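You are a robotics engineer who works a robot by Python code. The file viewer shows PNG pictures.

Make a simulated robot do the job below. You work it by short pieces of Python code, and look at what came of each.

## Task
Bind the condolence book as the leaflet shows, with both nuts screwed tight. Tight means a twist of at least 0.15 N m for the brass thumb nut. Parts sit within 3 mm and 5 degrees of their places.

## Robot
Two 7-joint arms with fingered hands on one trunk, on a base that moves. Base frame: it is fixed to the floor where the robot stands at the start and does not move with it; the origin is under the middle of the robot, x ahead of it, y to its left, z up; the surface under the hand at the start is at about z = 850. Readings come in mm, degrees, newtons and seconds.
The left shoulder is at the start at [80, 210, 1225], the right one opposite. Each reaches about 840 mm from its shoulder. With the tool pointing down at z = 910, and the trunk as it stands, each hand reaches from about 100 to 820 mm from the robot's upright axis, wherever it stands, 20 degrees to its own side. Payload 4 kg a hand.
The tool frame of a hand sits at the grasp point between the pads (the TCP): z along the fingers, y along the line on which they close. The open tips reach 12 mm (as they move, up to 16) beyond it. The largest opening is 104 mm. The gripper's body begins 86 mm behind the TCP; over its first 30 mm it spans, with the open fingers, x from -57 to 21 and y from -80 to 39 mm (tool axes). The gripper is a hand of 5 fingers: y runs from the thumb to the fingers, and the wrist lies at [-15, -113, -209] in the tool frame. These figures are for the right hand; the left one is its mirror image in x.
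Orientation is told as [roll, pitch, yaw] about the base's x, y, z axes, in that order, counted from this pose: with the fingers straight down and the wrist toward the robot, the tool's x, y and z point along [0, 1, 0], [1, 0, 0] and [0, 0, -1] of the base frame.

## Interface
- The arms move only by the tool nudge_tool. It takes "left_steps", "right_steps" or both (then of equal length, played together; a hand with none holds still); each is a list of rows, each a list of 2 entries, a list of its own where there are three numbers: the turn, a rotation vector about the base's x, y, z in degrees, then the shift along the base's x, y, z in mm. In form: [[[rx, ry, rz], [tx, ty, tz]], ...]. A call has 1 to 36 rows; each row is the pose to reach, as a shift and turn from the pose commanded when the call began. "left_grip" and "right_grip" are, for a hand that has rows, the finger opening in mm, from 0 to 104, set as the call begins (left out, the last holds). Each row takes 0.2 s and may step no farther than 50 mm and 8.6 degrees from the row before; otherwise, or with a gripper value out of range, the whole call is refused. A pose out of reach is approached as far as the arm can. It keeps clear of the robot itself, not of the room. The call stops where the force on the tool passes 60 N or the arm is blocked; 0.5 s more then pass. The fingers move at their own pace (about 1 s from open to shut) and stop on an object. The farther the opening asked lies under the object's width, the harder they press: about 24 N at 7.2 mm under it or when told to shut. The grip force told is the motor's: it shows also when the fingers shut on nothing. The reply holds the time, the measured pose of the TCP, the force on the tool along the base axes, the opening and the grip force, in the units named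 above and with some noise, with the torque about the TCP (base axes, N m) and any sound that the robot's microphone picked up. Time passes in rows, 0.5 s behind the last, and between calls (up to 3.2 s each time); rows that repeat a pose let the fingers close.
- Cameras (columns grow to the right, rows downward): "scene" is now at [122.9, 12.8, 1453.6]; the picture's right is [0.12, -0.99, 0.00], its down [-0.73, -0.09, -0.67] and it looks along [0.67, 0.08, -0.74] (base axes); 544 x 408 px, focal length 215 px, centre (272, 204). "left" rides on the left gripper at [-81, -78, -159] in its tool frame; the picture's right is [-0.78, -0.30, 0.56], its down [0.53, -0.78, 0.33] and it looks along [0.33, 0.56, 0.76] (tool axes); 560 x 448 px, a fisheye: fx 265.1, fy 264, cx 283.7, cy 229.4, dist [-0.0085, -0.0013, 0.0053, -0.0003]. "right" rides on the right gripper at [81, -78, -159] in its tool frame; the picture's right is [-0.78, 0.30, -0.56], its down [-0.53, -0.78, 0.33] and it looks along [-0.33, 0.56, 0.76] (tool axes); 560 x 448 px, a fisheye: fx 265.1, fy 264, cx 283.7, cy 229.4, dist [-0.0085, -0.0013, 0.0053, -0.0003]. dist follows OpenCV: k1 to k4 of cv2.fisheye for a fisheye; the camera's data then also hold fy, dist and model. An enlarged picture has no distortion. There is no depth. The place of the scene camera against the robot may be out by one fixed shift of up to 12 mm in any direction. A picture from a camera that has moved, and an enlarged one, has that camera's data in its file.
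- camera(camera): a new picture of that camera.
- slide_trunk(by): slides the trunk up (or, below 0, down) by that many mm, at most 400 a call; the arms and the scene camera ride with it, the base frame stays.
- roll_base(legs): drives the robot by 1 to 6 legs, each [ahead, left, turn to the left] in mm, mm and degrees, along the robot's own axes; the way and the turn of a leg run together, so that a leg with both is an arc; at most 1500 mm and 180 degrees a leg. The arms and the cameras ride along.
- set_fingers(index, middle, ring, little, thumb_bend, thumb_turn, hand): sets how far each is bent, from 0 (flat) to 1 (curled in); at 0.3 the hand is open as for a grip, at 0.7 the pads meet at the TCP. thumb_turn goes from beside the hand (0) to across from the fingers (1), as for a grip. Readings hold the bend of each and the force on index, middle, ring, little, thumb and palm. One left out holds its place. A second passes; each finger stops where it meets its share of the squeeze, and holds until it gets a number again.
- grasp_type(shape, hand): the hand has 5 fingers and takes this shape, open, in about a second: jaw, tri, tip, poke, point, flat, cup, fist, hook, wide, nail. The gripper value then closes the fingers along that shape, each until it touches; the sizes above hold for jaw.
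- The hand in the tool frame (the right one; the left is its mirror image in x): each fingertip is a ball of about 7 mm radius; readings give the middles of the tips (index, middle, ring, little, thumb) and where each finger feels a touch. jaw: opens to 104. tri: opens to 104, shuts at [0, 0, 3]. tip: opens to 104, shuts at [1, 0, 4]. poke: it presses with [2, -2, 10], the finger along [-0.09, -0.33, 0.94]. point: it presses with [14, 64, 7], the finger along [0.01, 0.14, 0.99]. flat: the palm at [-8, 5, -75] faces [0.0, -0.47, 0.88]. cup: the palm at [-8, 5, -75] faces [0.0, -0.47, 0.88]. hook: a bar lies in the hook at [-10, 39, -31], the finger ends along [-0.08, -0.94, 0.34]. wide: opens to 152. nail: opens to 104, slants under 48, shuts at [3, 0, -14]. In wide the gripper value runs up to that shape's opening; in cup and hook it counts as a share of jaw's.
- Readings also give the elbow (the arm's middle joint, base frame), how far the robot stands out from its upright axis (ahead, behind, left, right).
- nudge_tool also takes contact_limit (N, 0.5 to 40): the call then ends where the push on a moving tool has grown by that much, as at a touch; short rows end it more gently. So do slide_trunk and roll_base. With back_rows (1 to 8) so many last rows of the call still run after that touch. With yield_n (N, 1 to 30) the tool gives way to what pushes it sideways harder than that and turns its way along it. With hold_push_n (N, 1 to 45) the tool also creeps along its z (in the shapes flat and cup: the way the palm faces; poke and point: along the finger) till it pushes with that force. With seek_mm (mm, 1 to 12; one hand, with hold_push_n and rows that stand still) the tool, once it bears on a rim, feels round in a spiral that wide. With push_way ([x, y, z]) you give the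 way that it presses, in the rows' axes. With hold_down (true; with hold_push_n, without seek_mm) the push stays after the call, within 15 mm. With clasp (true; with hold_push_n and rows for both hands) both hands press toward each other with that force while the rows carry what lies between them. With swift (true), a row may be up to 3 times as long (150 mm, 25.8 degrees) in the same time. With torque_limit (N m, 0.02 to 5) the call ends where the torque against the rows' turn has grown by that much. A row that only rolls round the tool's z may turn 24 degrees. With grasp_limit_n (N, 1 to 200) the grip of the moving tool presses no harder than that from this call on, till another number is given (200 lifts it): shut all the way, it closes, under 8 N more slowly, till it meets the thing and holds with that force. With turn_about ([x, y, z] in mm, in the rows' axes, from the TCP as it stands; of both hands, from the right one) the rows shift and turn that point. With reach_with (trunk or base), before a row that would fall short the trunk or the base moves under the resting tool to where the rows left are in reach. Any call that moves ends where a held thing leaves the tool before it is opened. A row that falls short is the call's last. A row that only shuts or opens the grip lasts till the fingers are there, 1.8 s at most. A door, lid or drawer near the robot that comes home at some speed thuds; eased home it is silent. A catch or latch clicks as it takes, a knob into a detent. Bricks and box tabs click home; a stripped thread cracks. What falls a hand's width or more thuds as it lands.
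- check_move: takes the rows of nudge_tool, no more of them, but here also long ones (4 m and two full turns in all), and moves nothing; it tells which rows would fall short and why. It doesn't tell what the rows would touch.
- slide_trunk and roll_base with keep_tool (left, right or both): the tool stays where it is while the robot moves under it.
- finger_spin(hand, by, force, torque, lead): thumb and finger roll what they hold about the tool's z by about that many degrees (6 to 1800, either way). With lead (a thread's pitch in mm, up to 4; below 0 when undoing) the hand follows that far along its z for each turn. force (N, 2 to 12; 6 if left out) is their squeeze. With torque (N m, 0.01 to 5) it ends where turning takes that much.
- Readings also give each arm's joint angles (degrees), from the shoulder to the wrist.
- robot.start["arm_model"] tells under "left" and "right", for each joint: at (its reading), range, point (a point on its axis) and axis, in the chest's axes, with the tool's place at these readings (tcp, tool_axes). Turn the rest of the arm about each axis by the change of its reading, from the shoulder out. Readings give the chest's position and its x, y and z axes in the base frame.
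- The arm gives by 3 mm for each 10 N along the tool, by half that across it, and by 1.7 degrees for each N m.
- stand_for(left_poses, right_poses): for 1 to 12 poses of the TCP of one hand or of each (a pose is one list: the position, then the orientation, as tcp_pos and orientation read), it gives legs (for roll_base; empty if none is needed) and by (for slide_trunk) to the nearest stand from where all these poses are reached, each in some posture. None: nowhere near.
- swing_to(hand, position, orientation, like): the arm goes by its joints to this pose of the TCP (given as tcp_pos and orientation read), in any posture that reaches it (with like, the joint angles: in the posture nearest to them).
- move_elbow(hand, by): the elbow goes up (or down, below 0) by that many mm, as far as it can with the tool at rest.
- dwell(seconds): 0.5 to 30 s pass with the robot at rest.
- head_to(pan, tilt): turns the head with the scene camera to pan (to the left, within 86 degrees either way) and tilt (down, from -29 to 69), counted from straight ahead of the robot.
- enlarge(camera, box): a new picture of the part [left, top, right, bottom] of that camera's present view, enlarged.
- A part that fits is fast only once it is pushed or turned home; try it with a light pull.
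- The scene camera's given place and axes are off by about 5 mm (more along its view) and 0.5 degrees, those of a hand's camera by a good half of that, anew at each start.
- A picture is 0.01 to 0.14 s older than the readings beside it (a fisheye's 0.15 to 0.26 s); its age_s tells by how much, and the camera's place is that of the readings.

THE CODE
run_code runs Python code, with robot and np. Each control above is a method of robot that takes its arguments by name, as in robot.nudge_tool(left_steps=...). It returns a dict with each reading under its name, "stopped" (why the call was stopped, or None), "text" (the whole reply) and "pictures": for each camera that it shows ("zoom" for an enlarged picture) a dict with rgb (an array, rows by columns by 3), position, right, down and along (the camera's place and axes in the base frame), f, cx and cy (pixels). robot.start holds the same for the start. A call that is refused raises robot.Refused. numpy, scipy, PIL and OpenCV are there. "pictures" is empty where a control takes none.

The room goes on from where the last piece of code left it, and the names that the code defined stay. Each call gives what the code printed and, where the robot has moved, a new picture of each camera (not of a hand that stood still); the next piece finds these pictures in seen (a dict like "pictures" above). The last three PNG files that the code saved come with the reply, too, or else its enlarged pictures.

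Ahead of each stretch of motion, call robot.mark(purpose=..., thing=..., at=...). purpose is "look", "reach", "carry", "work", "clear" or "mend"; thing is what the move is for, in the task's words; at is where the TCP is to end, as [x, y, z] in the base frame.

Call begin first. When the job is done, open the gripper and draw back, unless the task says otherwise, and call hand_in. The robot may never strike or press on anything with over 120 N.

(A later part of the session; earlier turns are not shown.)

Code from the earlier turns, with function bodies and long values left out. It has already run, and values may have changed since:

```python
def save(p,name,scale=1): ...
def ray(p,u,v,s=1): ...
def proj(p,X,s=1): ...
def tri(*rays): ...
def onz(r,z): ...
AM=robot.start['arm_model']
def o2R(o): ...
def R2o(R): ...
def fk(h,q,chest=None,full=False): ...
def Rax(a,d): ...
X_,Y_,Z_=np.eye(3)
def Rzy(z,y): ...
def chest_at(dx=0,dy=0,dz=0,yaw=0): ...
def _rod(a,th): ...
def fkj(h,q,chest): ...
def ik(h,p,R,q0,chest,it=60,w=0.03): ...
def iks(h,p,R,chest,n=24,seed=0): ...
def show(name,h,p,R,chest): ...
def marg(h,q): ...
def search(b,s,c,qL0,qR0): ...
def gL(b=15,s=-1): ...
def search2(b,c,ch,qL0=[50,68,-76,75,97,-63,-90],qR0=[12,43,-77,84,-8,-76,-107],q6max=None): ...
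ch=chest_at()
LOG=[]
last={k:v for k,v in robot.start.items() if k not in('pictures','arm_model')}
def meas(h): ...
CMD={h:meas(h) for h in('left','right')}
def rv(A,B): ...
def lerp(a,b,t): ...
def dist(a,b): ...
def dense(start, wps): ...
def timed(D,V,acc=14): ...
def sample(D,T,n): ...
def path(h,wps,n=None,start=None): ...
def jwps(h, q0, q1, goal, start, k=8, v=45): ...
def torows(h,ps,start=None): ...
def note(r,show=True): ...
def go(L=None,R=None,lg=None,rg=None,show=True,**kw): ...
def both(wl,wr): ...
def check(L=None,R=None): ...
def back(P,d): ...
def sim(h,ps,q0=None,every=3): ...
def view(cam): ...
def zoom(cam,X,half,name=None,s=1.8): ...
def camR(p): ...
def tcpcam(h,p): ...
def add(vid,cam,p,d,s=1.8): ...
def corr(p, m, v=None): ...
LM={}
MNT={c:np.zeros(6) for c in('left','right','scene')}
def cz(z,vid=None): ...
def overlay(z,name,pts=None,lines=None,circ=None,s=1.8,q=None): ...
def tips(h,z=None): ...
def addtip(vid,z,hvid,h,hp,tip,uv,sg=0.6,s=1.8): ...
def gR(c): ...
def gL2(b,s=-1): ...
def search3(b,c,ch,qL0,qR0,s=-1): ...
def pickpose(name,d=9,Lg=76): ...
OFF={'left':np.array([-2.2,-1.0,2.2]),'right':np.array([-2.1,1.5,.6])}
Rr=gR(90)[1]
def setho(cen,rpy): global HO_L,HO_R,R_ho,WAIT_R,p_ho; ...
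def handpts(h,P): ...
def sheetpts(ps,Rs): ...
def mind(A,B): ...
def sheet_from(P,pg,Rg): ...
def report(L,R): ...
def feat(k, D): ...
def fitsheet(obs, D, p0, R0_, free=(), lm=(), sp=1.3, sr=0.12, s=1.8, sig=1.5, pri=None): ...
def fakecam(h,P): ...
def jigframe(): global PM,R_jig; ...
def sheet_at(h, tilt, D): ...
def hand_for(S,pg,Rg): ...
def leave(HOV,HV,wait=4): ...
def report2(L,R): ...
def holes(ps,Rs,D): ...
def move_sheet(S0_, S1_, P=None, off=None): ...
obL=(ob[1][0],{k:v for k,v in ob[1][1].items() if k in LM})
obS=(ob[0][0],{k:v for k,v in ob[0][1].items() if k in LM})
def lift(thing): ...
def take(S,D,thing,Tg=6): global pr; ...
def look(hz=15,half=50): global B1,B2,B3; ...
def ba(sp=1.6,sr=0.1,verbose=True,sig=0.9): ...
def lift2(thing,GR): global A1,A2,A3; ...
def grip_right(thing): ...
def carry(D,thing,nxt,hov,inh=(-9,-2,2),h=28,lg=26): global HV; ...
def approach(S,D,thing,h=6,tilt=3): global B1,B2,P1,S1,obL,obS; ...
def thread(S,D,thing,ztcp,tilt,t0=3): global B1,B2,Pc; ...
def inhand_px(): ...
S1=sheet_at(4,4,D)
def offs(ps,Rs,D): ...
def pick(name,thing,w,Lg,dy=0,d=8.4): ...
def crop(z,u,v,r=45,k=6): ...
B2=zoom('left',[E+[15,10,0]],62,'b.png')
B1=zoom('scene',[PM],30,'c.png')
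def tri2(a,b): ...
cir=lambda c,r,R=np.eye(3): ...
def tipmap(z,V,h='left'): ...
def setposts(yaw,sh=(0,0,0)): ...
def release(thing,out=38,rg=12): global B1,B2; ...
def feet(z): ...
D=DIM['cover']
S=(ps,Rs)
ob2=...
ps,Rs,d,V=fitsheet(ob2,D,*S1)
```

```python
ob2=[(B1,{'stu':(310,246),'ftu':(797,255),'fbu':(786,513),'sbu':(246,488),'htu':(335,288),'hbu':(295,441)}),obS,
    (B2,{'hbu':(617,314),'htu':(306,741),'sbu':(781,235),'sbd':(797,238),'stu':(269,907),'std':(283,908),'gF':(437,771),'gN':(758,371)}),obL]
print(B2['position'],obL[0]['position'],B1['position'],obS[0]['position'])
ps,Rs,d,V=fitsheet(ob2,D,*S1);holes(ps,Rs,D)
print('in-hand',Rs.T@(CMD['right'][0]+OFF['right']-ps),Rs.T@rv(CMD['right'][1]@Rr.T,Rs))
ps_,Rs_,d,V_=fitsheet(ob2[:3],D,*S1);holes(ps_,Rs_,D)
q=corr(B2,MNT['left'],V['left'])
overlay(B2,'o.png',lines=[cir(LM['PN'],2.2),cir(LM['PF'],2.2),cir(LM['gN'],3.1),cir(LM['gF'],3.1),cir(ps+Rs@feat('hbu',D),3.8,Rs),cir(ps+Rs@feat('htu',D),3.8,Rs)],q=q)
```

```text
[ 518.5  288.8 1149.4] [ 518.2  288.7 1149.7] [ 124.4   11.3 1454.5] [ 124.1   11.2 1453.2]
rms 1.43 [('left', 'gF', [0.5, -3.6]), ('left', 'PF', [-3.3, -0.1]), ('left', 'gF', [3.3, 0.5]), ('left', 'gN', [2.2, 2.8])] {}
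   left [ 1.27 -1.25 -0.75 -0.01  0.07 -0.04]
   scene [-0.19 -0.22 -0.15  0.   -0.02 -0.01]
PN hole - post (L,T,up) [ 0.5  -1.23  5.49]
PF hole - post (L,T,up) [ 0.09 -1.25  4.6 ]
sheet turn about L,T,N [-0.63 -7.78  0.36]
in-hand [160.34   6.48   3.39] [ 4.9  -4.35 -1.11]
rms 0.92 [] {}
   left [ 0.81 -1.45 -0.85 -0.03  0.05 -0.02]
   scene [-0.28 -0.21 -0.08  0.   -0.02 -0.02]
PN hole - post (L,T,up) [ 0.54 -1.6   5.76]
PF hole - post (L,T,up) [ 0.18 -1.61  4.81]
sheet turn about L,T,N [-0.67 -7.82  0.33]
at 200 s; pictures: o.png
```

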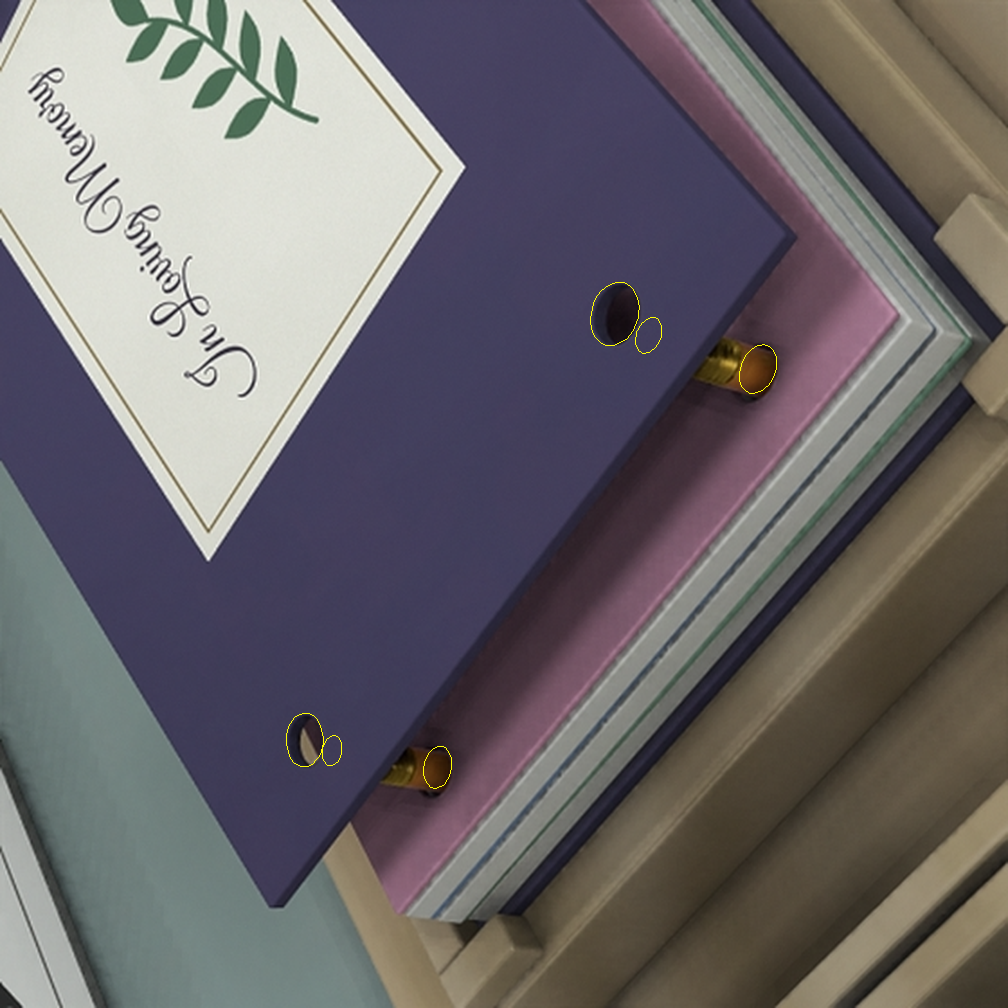

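```python
thread((ps_*.7+ps*.3,Rs_),D,'front cover',952.5,13.5,t0=8);print(last['right_fingertips'])
```

```text
h -10.3 [647.41 -79.68 953.58] [647.47 -78.94 951.46] [647.62 -76.75 953.83]
None [-0.5, -0.8, -0.6] [0.02, 0.01, 0.01] [13.2, 4.9, 0.8, 0.1, 18.5, 0.1]
[[5.7, 8.8, 3.3], [-11.8, 8.4, 3.4], [-27.3, 8.2, 0.0], [-42.4, 6.7, -12.0], [0.0, -3.7, 0.4]]
at 202 s; pictures: scene, right, a.png, b.png
```

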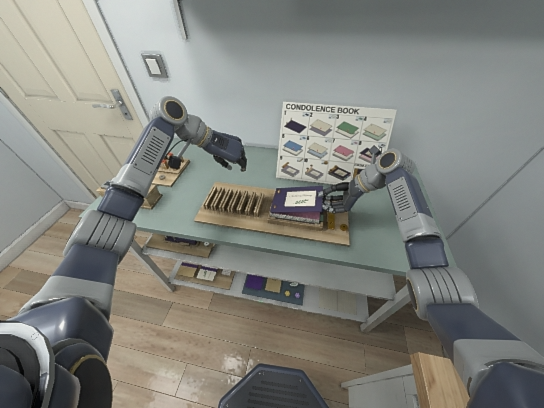

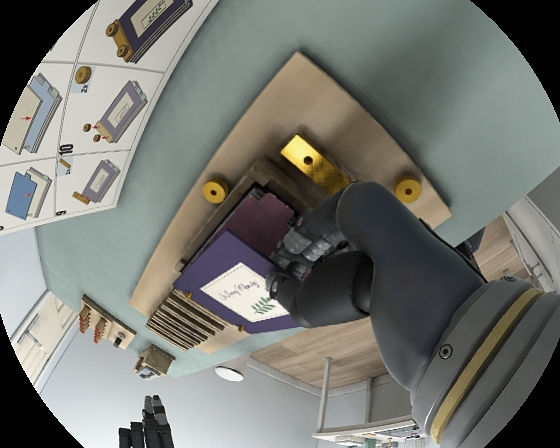

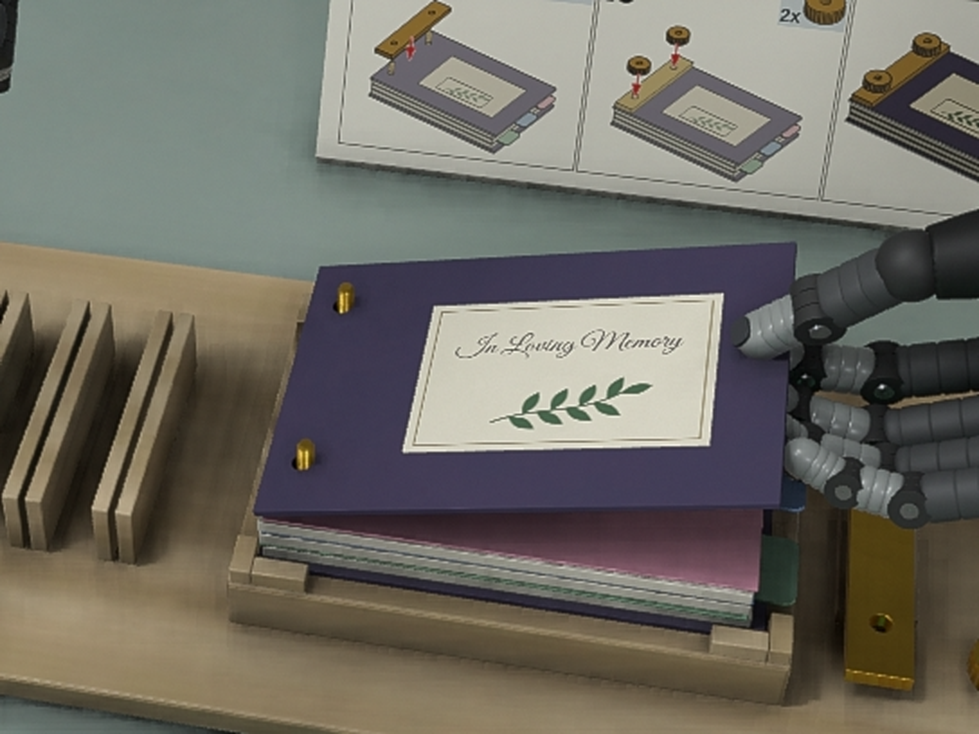

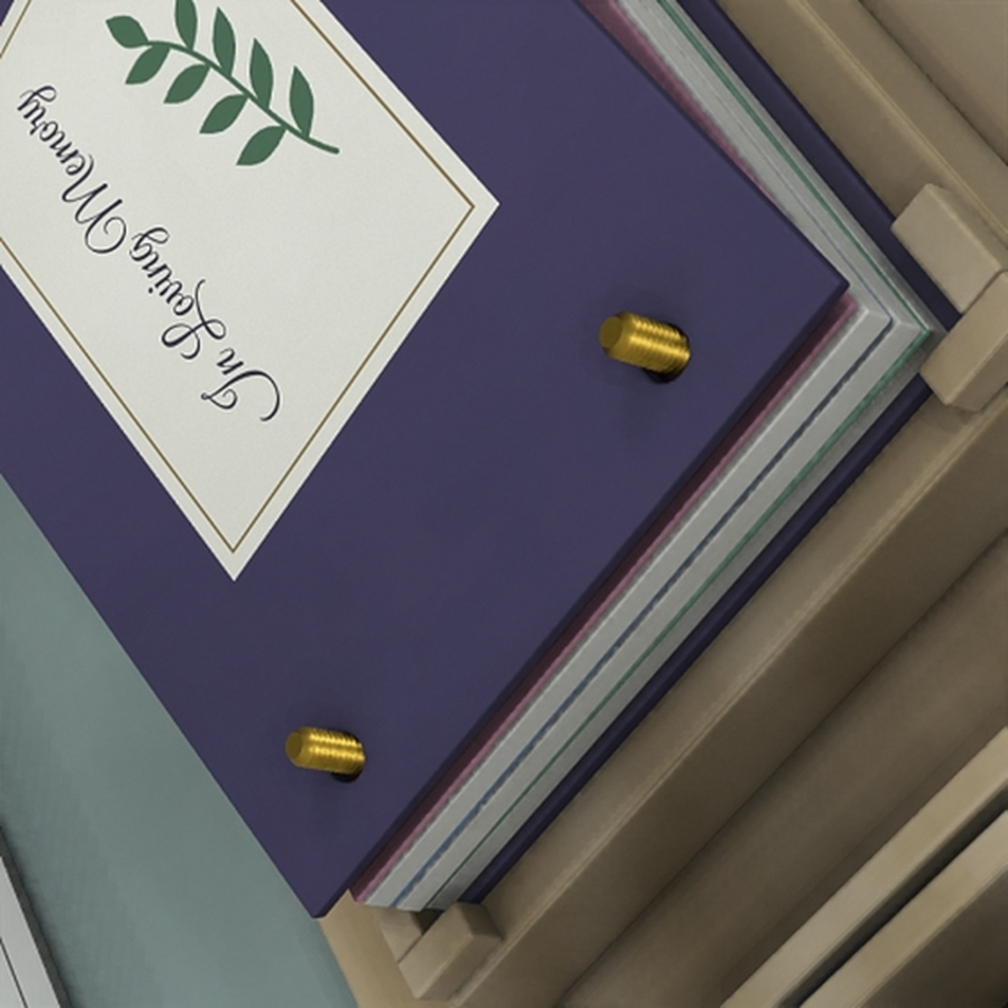

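```python
release('front cover',36,rg=14)
B3=zoom('right',[LM['SHf'],LM['nutB'],LM['SHn']],115,'c.png')
```

```text
None [0.3, 0.2, 0.3] [0.0, 0.0, 0.0, 0.0, 0.0, 0.0] []
at 204 s; pictures: scene, right, a.png, b.png, c.png
```

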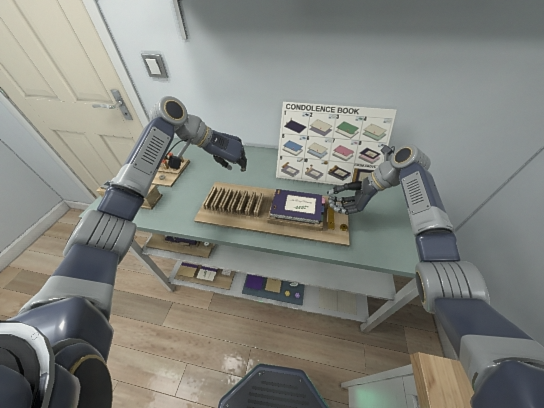

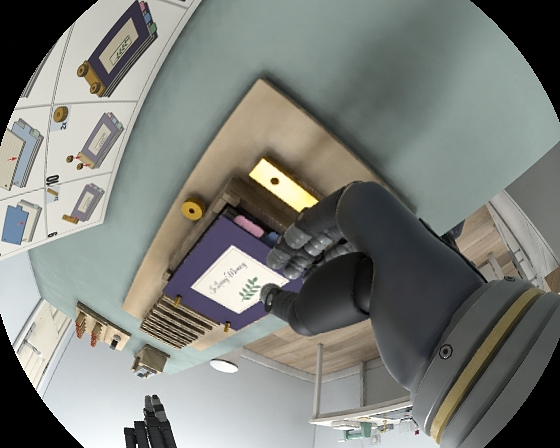

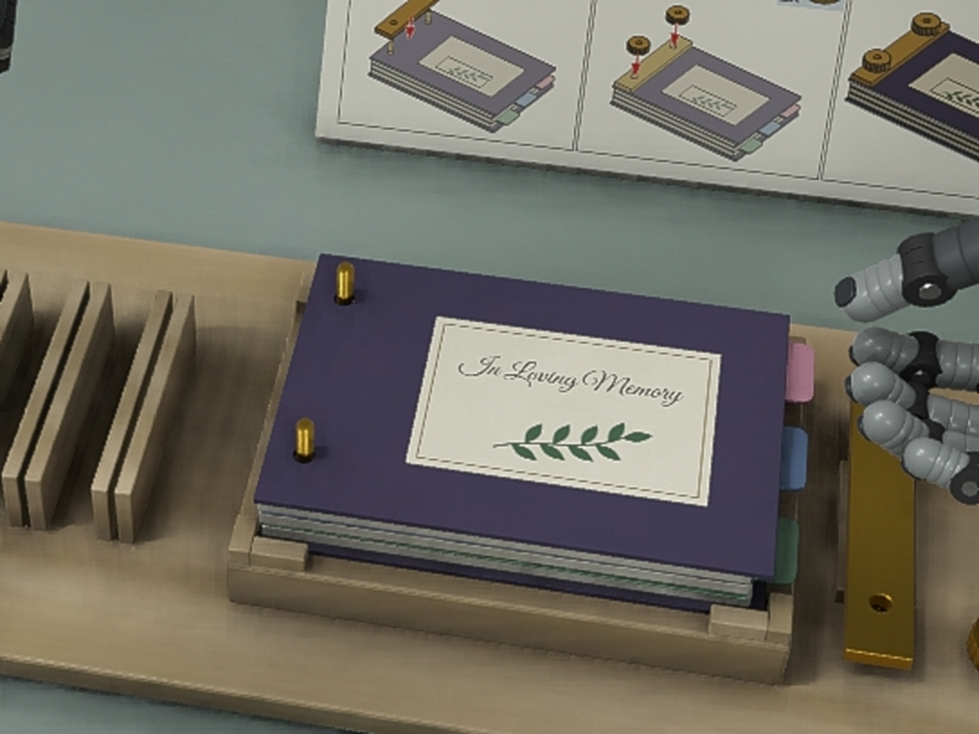

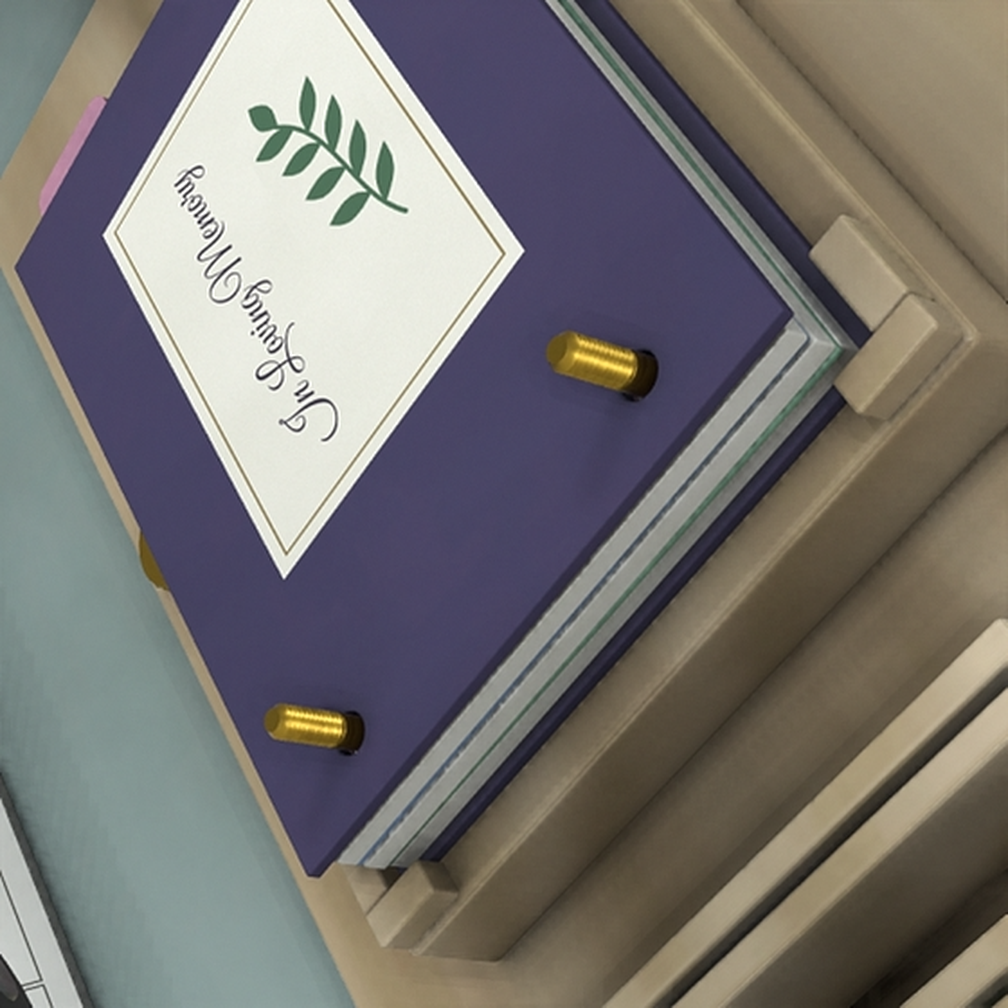

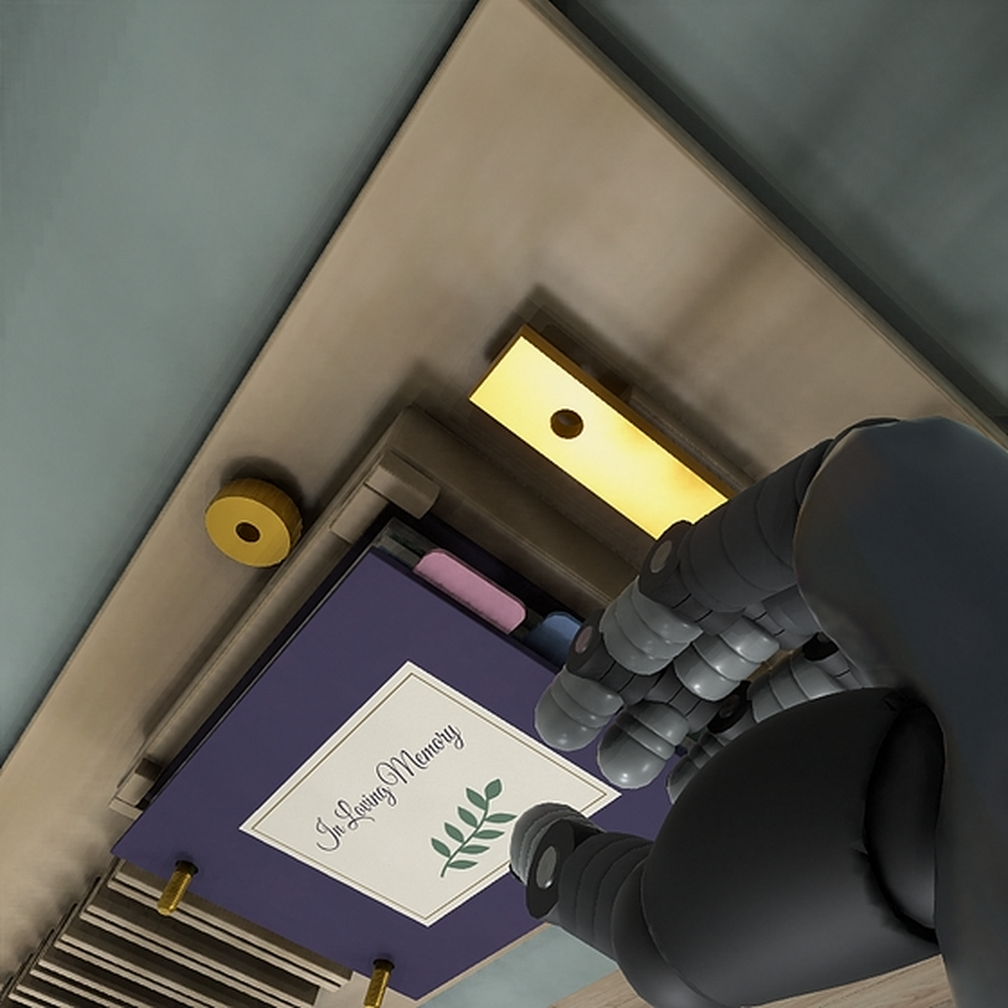

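```python
print(AM['right']['range'],ch)
q0=last['right_joint angles']
Sc=(LM['SHn']+LM['SHf'])/2;print(Sc,np.degrees(np.arctan2(*(LM['SHf']-LM['SHn'])[[1,0]])))
Rd=o2R([0,0,-4.1])
def tryp(h,name,p,o,q0):
    q,e,P=ik(h,np.array(p,float),o2R(o),q0,ch,it=120);print(name,o,np.round(q),round(e,1),'elb',np.round(P[3]),'wr',np.round(P[6]));return q
qa=tryp('right','strip',Sc+[0,2,-2],[0,0,-4],q0)
qb=tryp('right','posts',[647,68,915],[0,0,-4],qa)
for yw in(0,30,60,86):
    qc=tryp('right','nutR',[587,-166,874],[0,0,yw],qa)
for yw in(-10,10,30,60,86):
    tryp('right','PN',[610,70,925],[0,0,yw],qb);tryp('right','PF',[685,64,925],[0,0,yw],qb)
for yw in(70,78,86):
    tryp('right','nutB',[721,-45,874],[0,0,yw],qc)
    tryp('right','nutB-80',[641,-45,874],[0,0,yw],qc)
for yw in(-94,-86):
    tryp('left','nutB',[721,-45,874],[0,0,yw],last['left_joint angles']);tryp('left','nutB-80',[641,-45,874],[0,0,yw],last['left_joint angles'])
print(robot.stand_for(right_poses=[[721,-45,874,0,0,86]])['text'])
```

```text
[[-107.0, 107.0], [-66.0, 124.0], [-147.0, 147.0], [2.0, 147.0], [-164.0, 164.0], [-115.0, 115.0], [-172.0, 172.0]] (array([   2.1,    2.1, 1225.6]), array([[1., 0., 0.],
       [0., 1., 0.],
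       [0., 0., 1.]]))
[ 633.18 -126.12  879.38] -4.121258470937743
strip [0, 0, -4] [ 23.  52. -64.  70.  22. -69.  43.] 0.0 elb [ 287. -316. 1036.] wr [ 561. -134. 1031.]
posts [0, 0, -4] [-11.  66. -58.  45.  21. -71.  57.] 0.0 elb [ 347. -174. 1094.] wr [ 575.   58. 1068.]
nutR [0, 0, 0] [ 37.  45. -67.  84.  22. -70.  34.] 0.0 elb [ 235. -348. 1009.] wr [ 516. -181. 1027.]
nutR [0, 0, 30] [ 41.  49. -67.  78.  49. -62.  -6.] 0.0 elb [ 234. -370. 1024.] wr [ 533. -215. 1027.]
nutR [0, 0, 60] [ 38.  56. -66.  63.  76. -67. -48.] 0.0 elb [ 262. -374. 1053.] wr [ 564. -235. 1027.]
nutR [0, 0, 86] [ 29.  63. -64.  45.  89. -79. -79.] 0.0 elb [ 302. -352. 1083.] wr [ 597. -238. 1027.]
PN [0, 0, -10] [ -9.  65. -63.  55.  21. -81.  68.] 0.0 elb [ 347. -183. 1093.] wr [ 537.   68. 1078.]
PF [0, 0, -10] [-18.  72. -52.  28.  19. -67.  56.] 0.0 elb [ 351. -136. 1121.] wr [ 612.   62. 1078.]
PN [0, 0, 10] [ -3.  63. -63.  61.  27. -72.  47.] 0.0 elb [ 343. -215. 1081.] wr [ 542.   43. 1078.]
PF [0, 0, 10] [-11.  69. -53.  36.  29. -61.  34.] 0.0 elb [ 353. -171. 1108.] wr [ 617.   37. 1078.]
PN [0, 0, 30] [  1.  62. -61.  61.  39. -64.  21.] 0.0 elb [ 339. -233. 1077.] wr [ 556.   21. 1078.]
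PF [0, 0, 30] [ -8.  69. -51.  34.  44. -55.   5.] 0.0 elb [ 355. -186. 1108.] wr [ 631.   15. 1078.]
PN [0, 0, 60] [  2.  65. -57.  51.  64. -62. -24.] 0.0 elb [ 345. -235. 1089.] wr [ 587.    1. 1078.]
PF [0, 0, 60] [-13.  77. -41.  10.  67. -58. -49.] 0.0 elb [ 363. -156. 1144.] wr [ 662.   -5. 1078.]
PN [0, 0, 86] [ -6.  71. -49.  29.  78. -72. -63.] 0.0 elb [ 358. -196. 1115.] wr [ 620.   -2. 1078.]
PF [0, 0, 86] [-26.  96. -38.   2.  82. -69. -99.] 368.3 elb [ 353.  -88. 1241.] wr [ 616.  114. 1252.]
nutB [0, 0, 70] [  7.  59. -44.  76.  77. -64. -59.] 434.9 elb [ 327. -255. 1061.] wr [ 518.   -9. 1186.]
nutB-80 [0, 0, 70] [  9.  63. -52.  36.  76. -66. -59.] 0.0 elb [ 336. -266. 1081.] wr [ 631. -117. 1027.]
nutB [0, 0, 78] [  6.  65. -43.  49.  79. -71. -73.] 240.3 elb [ 343. -249. 1087.] wr [ 608.  -59. 1125.]
nutB-80 [0, 0, 78] [  5.  66. -49.  27.  78. -70. -71.] 0.0 elb [ 346. -250. 1093.] wr [ 641. -118. 1027.]
nutB [0, 0, 86] [-10.  85. -36.  26.  78. -72. -98.] 414.2 elb [ 374. -170. 1182.] wr [ 638.   17. 1234.]
nutB-80 [0, 0, 86] [  1.  70. -44.  16.  78. -75. -83.] 0.0 elb [ 356. -226. 1111.] wr [ 651. -117. 1027.]
nutB [0, 0, -94] [ -20.   90.  -34.    2.   77.  -71. -105.] 306.5 elb [ 365.  118. 1211.] wr [ 645.  -52. 1191.]
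nutB-80 [0, 0, -94] [ -22.   88.  -32.    2.   77.  -70. -105.] 289.2 elb [ 361.  109. 1201.] wr [ 637.  -70. 1170.]
nutB [0, 0, -86] [-11.  77. -40.  10.  81. -70. -86.] 128.2 elb [ 365.  167. 1143.] wr [ 651.   16. 1079.]
nutB-80 [0, 0, -86] [-15.  78. -33.   2.  72. -68. -86.] 59.8 elb [ 362.  145. 1148.] wr [ 650.    7. 1057.]
legs: [[225.0, 0.0, 0.0]]
by: 0.0
at 204 s; pictures: scene
```

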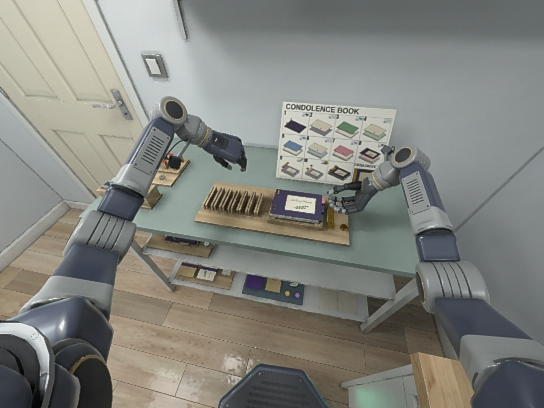

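```python
Tt=(LM['SHf']-LM['SHn']);Tt[2]=0;Tt/=np.linalg.norm(Tt);Lt=np.cross(Tt,Z_)
Gs=(np.r_[Sc[:2],879.5]-2.0*Lt,Rd)   # true TCP for the grasp
Hs=(Gs[0]+[0,0,52]-OFF['right'],Rd);P0=CMD['right']
W=[(P0[0]+[-4,-12,42],lerp(P0,Hs,.3)[1],30,30),(Hs[0]+[0,-2,45],lerp(P0,Hs,.8)[1],40,30),(*Hs,25)]
Rp_=path('right',W);print(len(Rp_))
q=sim('right',Rp_)
def lowest(P,w):
    pts=[(6,7+w/2,3,8),(-11,7+w/2,4,8),(-28,8+w/2,0,8),(-43,8+w/2,-15,8),(-11,35+w*.35,-30,11),(-43,32+w*.35,-40,11),(0,-8-w/2,2,8),(0,-28-w*.35,-30,13),(-40,20,-100,25)]
    z=[(P[0]+P[1]@[x,y,zz]-[0,0,r]) for x,y,zz,r in pts];return min(z,key=lambda a:a[2])
for i,P in enumerate(Rp_):print(i,lowest(P,min(104,14+20*(i+1))).round(),round(mind(handpts('right',P),handpts('left',CMD['left']))))
check(None,Rp_)
```

```text
20
0 [ 645. -113.  961.] [ 16.  63. -27.  39.  58. -94.  97.] 0.0 elb [ 326. -287. 1072.] wr [ 622. -235. 1078.]
3 [ 643. -119.  981.] [ 16.  67. -34.  41.  58. -95.  89.] 0.0 elb [ 335. -297. 1094.] wr [ 626. -226. 1112.]
6 [ 641. -124.  999.] [ 18.  71. -43.  45.  58. -95.  81.] 0.0 elb [ 341. -307. 1116.] wr [ 625. -212. 1143.]
9 [ 640. -126.  990.] [ 19.  72. -53.  52.  56. -90.  70.] 0.0 elb [ 340. -317. 1123.] wr [ 616. -188. 1146.]
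12 [ 638. -127.  980.] [ 22.  72. -63.  61.  51. -84.  62.] 0.0 elb [ 335. -331. 1126.] wr [ 599. -164. 1141.]
15 [ 637. -126.  960.] [ 24.  71. -71.  68.  45. -77.  55.] 0.0 elb [ 328. -342. 1120.] wr [ 581. -147. 1119.]
18 [ 637. -125.  933.] [ 26.  68. -77.  72.  38. -71.  52.] 0.0 elb [ 319. -348. 1109.] wr [ 567. -136. 1087.]
19 [ 637. -125.  930.] [ 26.  67. -77.  73.  37. -70.  51.] 0.0 elb [ 317. -349. 1107.] wr [ 565. -135. 1083.]
0 [ 632. -156.  915.] 265
1 [ 636. -163.  916.] 265
2 [ 641. -170.  919.] 265
3 [ 626. -147.  921.] 265
4 [ 631. -155.  924.] 266
5 [ 635. -161.  933.] 266
6 [ 640. -166.  939.] 265
7 [ 646. -169.  940.] 265
8 [ 652. -172.  940.] 265
9 [ 659. -174.  941.] 261
10 [ 665. -175.  942.] 244
11 [ 671. -175.  944.] 227
12 [ 676. -174.  946.] 212
13 [ 686. -156.  948.] 198
14 [ 689. -153.  944.] 187
15 [ 691. -150.  938.] 179
16 [ 693. -148.  932.] 173
17 [ 694. -144.  926.] 169
18 [ 695. -142.  920.] 168
19 [ 695. -140.  918.] 168
every row is in reach
right fingertips at the last pose, as now bent (base frame): [[650.0, -120.0, 927.0], [649.0, -137.0, 927.0], [648.0, -153.0, 931.0], [649.0, -168.0, 943.0], [622.0, -124.0, 928.0]]
at 204 s; pictures: scene
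```

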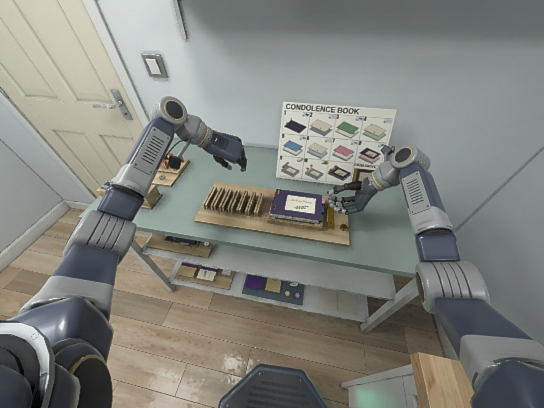

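```python
robot.mark(purpose='reach',thing='brass strip',at=[float(x) for x in Gs[0]])
r=go(None,Rp_,rg=104,show=False);print(r['stopped'])
r=note(robot.grasp_type(shape='wide',hand='right'));print(r['right_fingertips'])
B1=zoom('scene',[Sc+[0,0,15]],40,'a.png');B3=zoom('right',[Sc+[0,0,15]],125,'c.png');B2=zoom('left',[Sc+[0,0,25]],45,'b.png')
```

```text
None
left [ 654.1  199.7 1039.2] err [-0.67  1.1   1.62] [ 0.01  0.1  -0.3 ] F [-0.1, -0.8, 0.5] M [0.01, 0.01, -0.01] w 27.6 0.0 ff [0.1, 0.0, 0.0, 0.0, 0.1, 0.0] q [ 31.  72. -46.  54.  83. -85. -91.]
right [ 636.4 -125.7  931.5] err [-0.92 -0.57  1.5 ] [ 0.41  0.07 -0.1 ] F [-0.8, -0.2, 0.7] M [0.0, 0.0, -0.01] w 150.9 0.1 ff [0.1, 0.1, 0.0, 0.0, 0.0, 0.0] q [ 23.  58. -63.  75.  26. -76.  43.]
t 209.5 [3.8, 1.2, 1225.4] {}
[[5.7, 80.8, -14.2], [-11.3, 80.9, -10.4], [-27.5, 79.1, -13.0], [-44.0, 72.4, -31.3], [0.8, -82.9, -14.1]]
at 209 s; pictures: scene, right, a.png, c.png, b.png
```

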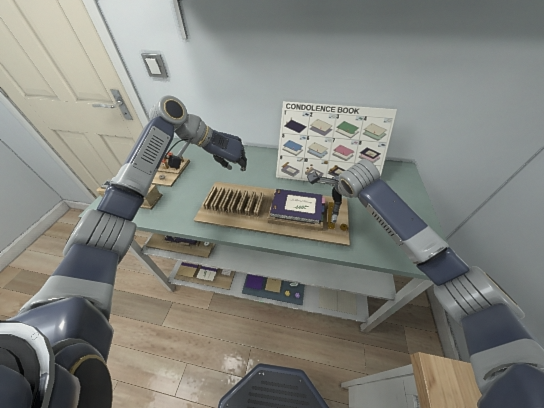

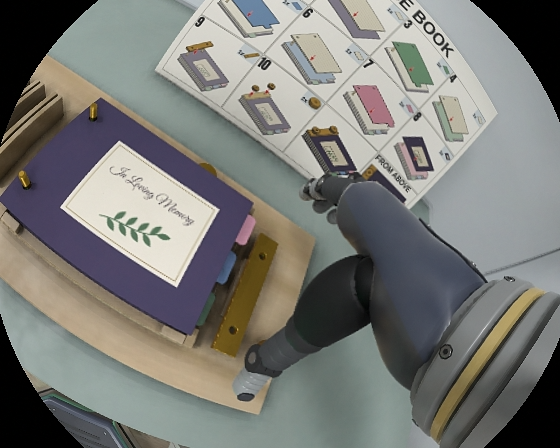

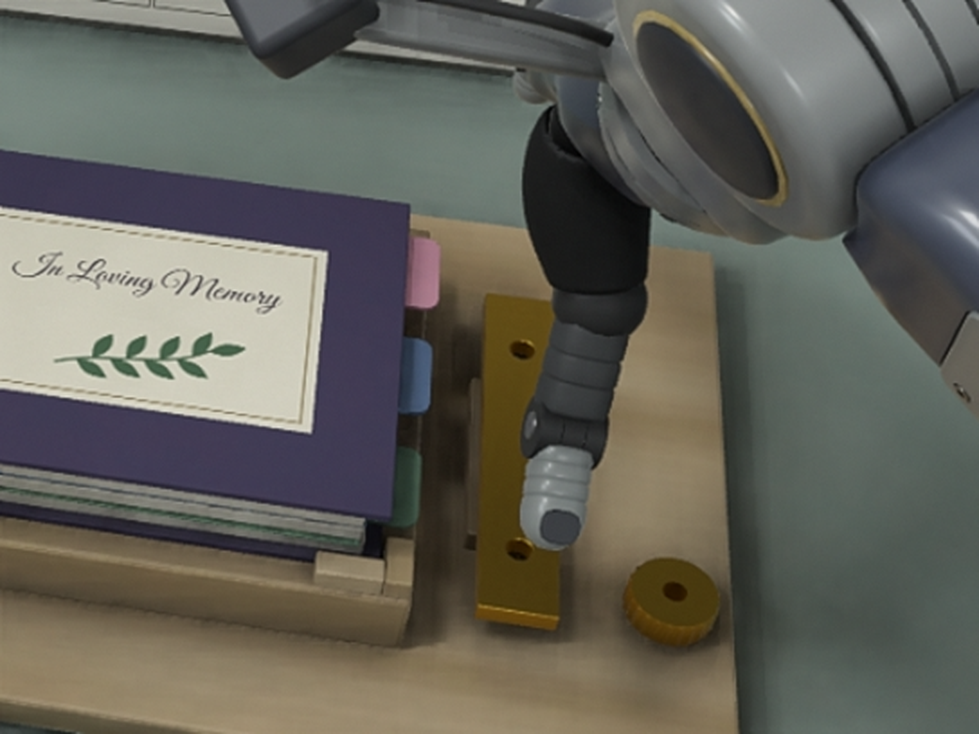

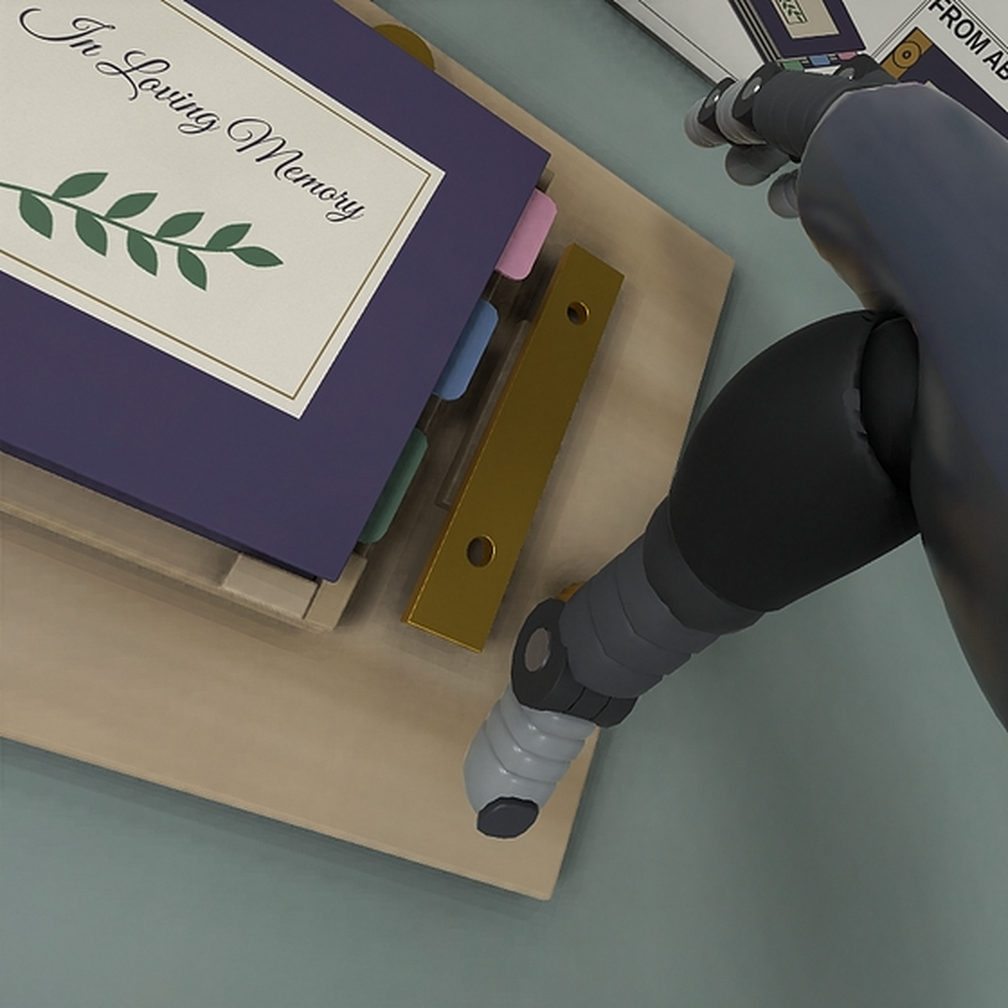

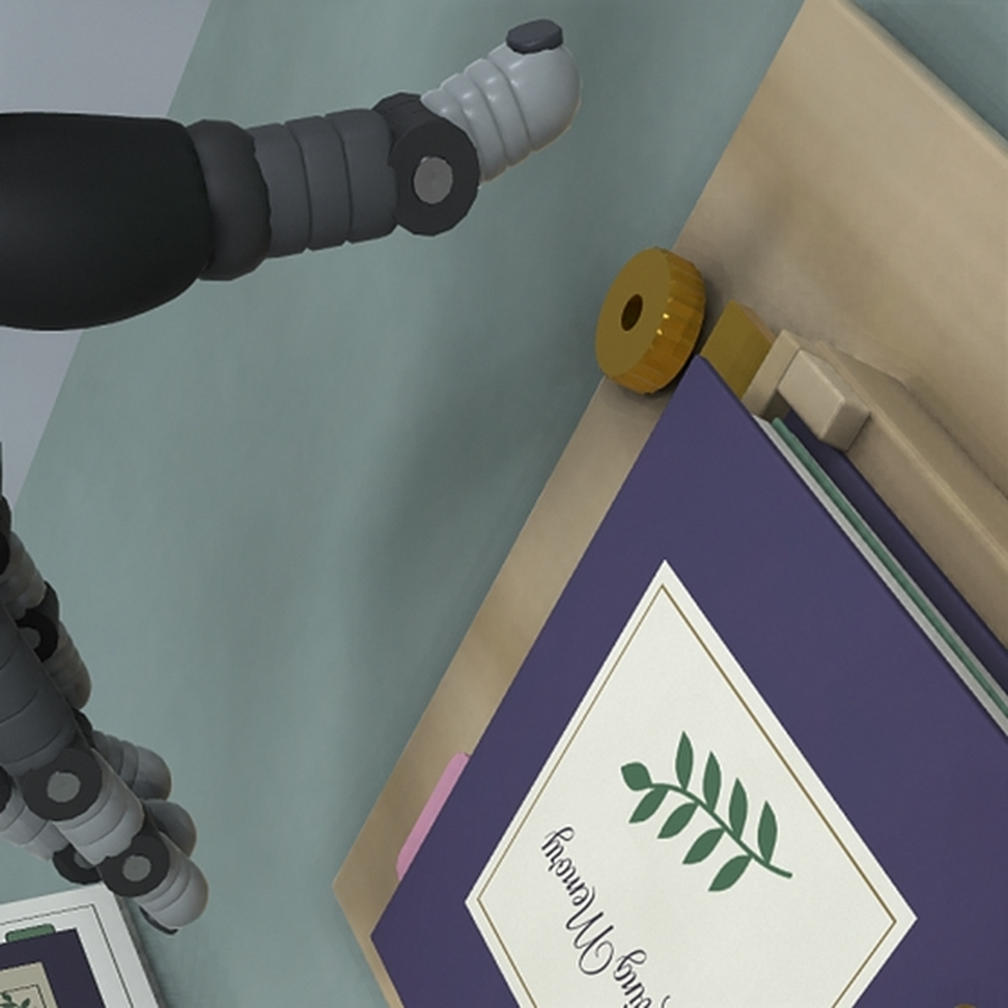

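```python
Ds=dict(Ls=22,W=117,t=4.5,hL=11,hs=75);Rst=np.stack([Lt,Tt,Z_],1);p00=Sc-Rst@[11,0,2.25]
os_=[(B1,{'stu':(485,296),'sbu':(476,605),'fbu':(560,612),'sbd':(476,619),'fbd':(556,629),'htu':(522,349),'hbu':(519,548)}),
     (B3,{'stu':(576,243),'ftu':(625,277),'sbu':(407,620),'fbu':(481,652),'htu':(578,313),'hbu':(481,550)})]
ps,Rs,ds,V=fitsheet(os_,Ds,p00,Rst,free=('Ls','W','t','hL'),pri=np.array([9,9,9,.3,.3,3]))
cs=ps+Rs@[ds['Ls']/2,0,0];print(cs,Rst.T@rv(Rs,Rst))
T,q=tipmap(B3,V,'right');print((T-cs)@Rs)
overlay(B3,'o.png',circ=[(a,7) for a in T],q=q)
overlay(B1,'o1.png',circ=[(a,7) for a in T],q=corr(B1,MNT['scene'],V['scene']))
overlay(B2,'o2.png',circ=[(a,7) for a in T],q=corr(B2,MNT['left'],np.array([1,-1.4,-.8,0,.05,-.03])))
```

```text
rms 1.31 [('scene', 'fbu', [-0.4, 3.4])] {'Ls': np.float64(21.6), 'W': np.float64(117.15), 't': np.float64(6.45), 'hL': np.float64(10.7)}
   right [ 0.05  0.57 -0.19  0.02  0.02  0.08]
   scene [-0.07 -0.52  0.23 -0.02 -0.05 -0.13]
[ 634.08 -128.31  875.42] [-0.06 -0.15 -0.05]
[[ -8.82  82.11  69.63]
 [  8.15  82.24  65.7 ]
 [ 24.38  80.45  68.18]
 [ 41.02  73.73  86.34]
 [ -3.73 -81.58  69.12]]
at 209 s; pictures: o.png, o1.png, o2.png
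```

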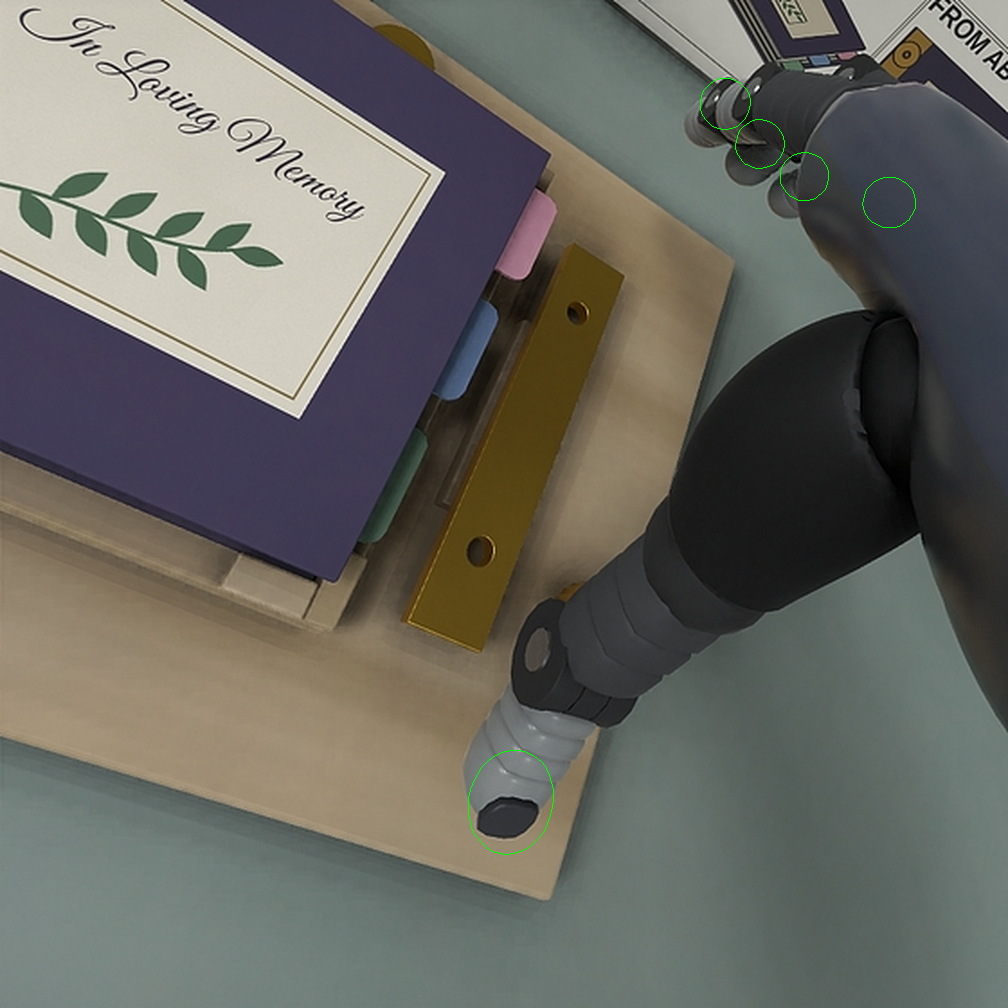

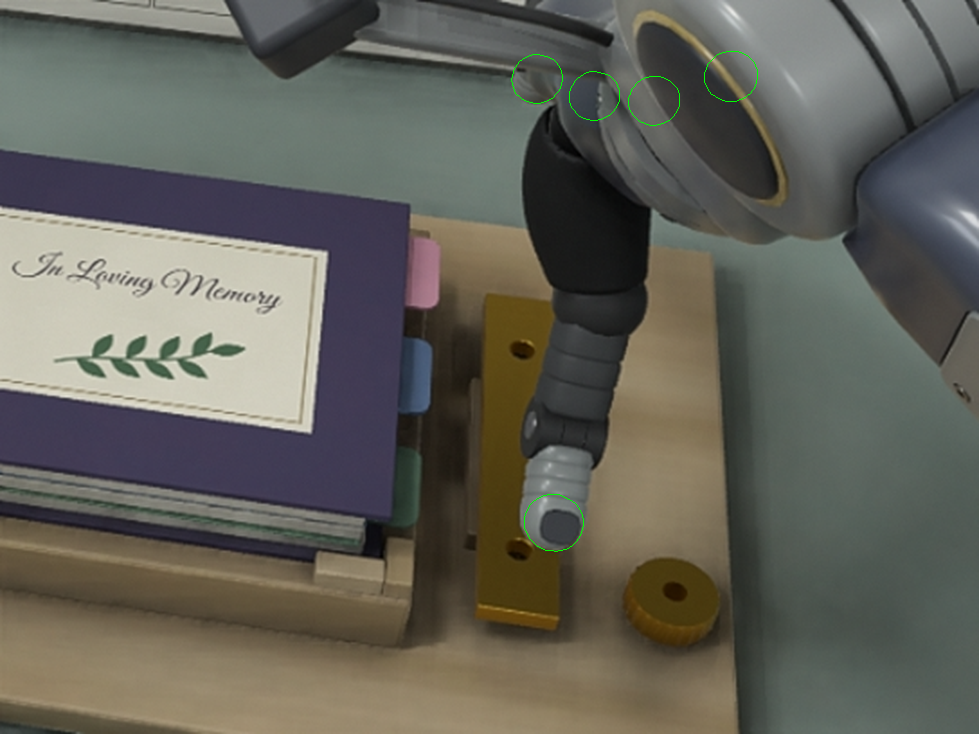

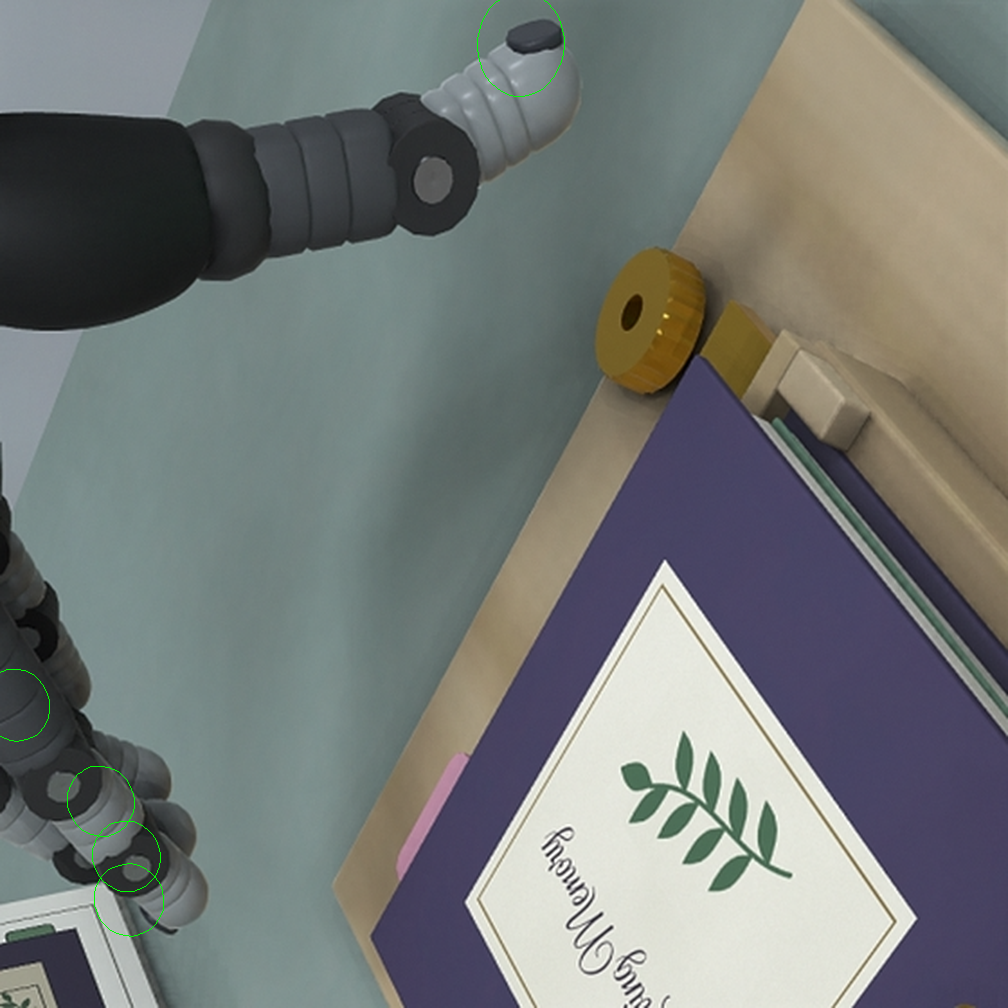

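```python
Ds=dict(Ls=21.7,W=117.1,t=6.0,hL=10.85,hs=75)
pt,Rt=tcpcam('right',B3);tcpn=T[4]-Rt@np.array(last['right_fingertips'][4]);print((tcpn-cs)@Rs)
goal=cs+Rs@[-2.5,.8,0.3];Pg=(CMD['right'][0]+goal-tcpn,Rd);print(Pg[0])
robot.mark(purpose='reach',thing='brass strip',at=[float(x) for x in goal])
Rp_=path('right',[(*Pg,12)]);r=go(None,Rp_+[Rp_[-1]],rg=132,show=False);print(r['stopped'],r['right_contact_force'],r['right_finger forces'],r['right_width'],r['right_fingertips'],meas('right')[0])
B1=zoom('scene',[Sc+[0,0,15]],40,'a.png');B3=zoom('right',[Sc+[0,0,5]],135,'c.png')
```

```text
[-3.01  1.36 55.24]
[ 636.67 -125.73  875.06]
None [-0.1, 0.0, 0.4] [0.1, 0.0, 0.0, 0.1, 0.1, 0.1] 131.6 [[6.3, 71.8, -5.6], [-11.1, 72.5, -5.2], [-27.0, 73.4, -8.7], [-43.7, 68.4, -29.3], [-0.2, -72.6, -6.5]] [ 634.8 -124.6  875.9]
at 211 s; pictures: scene, right, a.png, c.png
```

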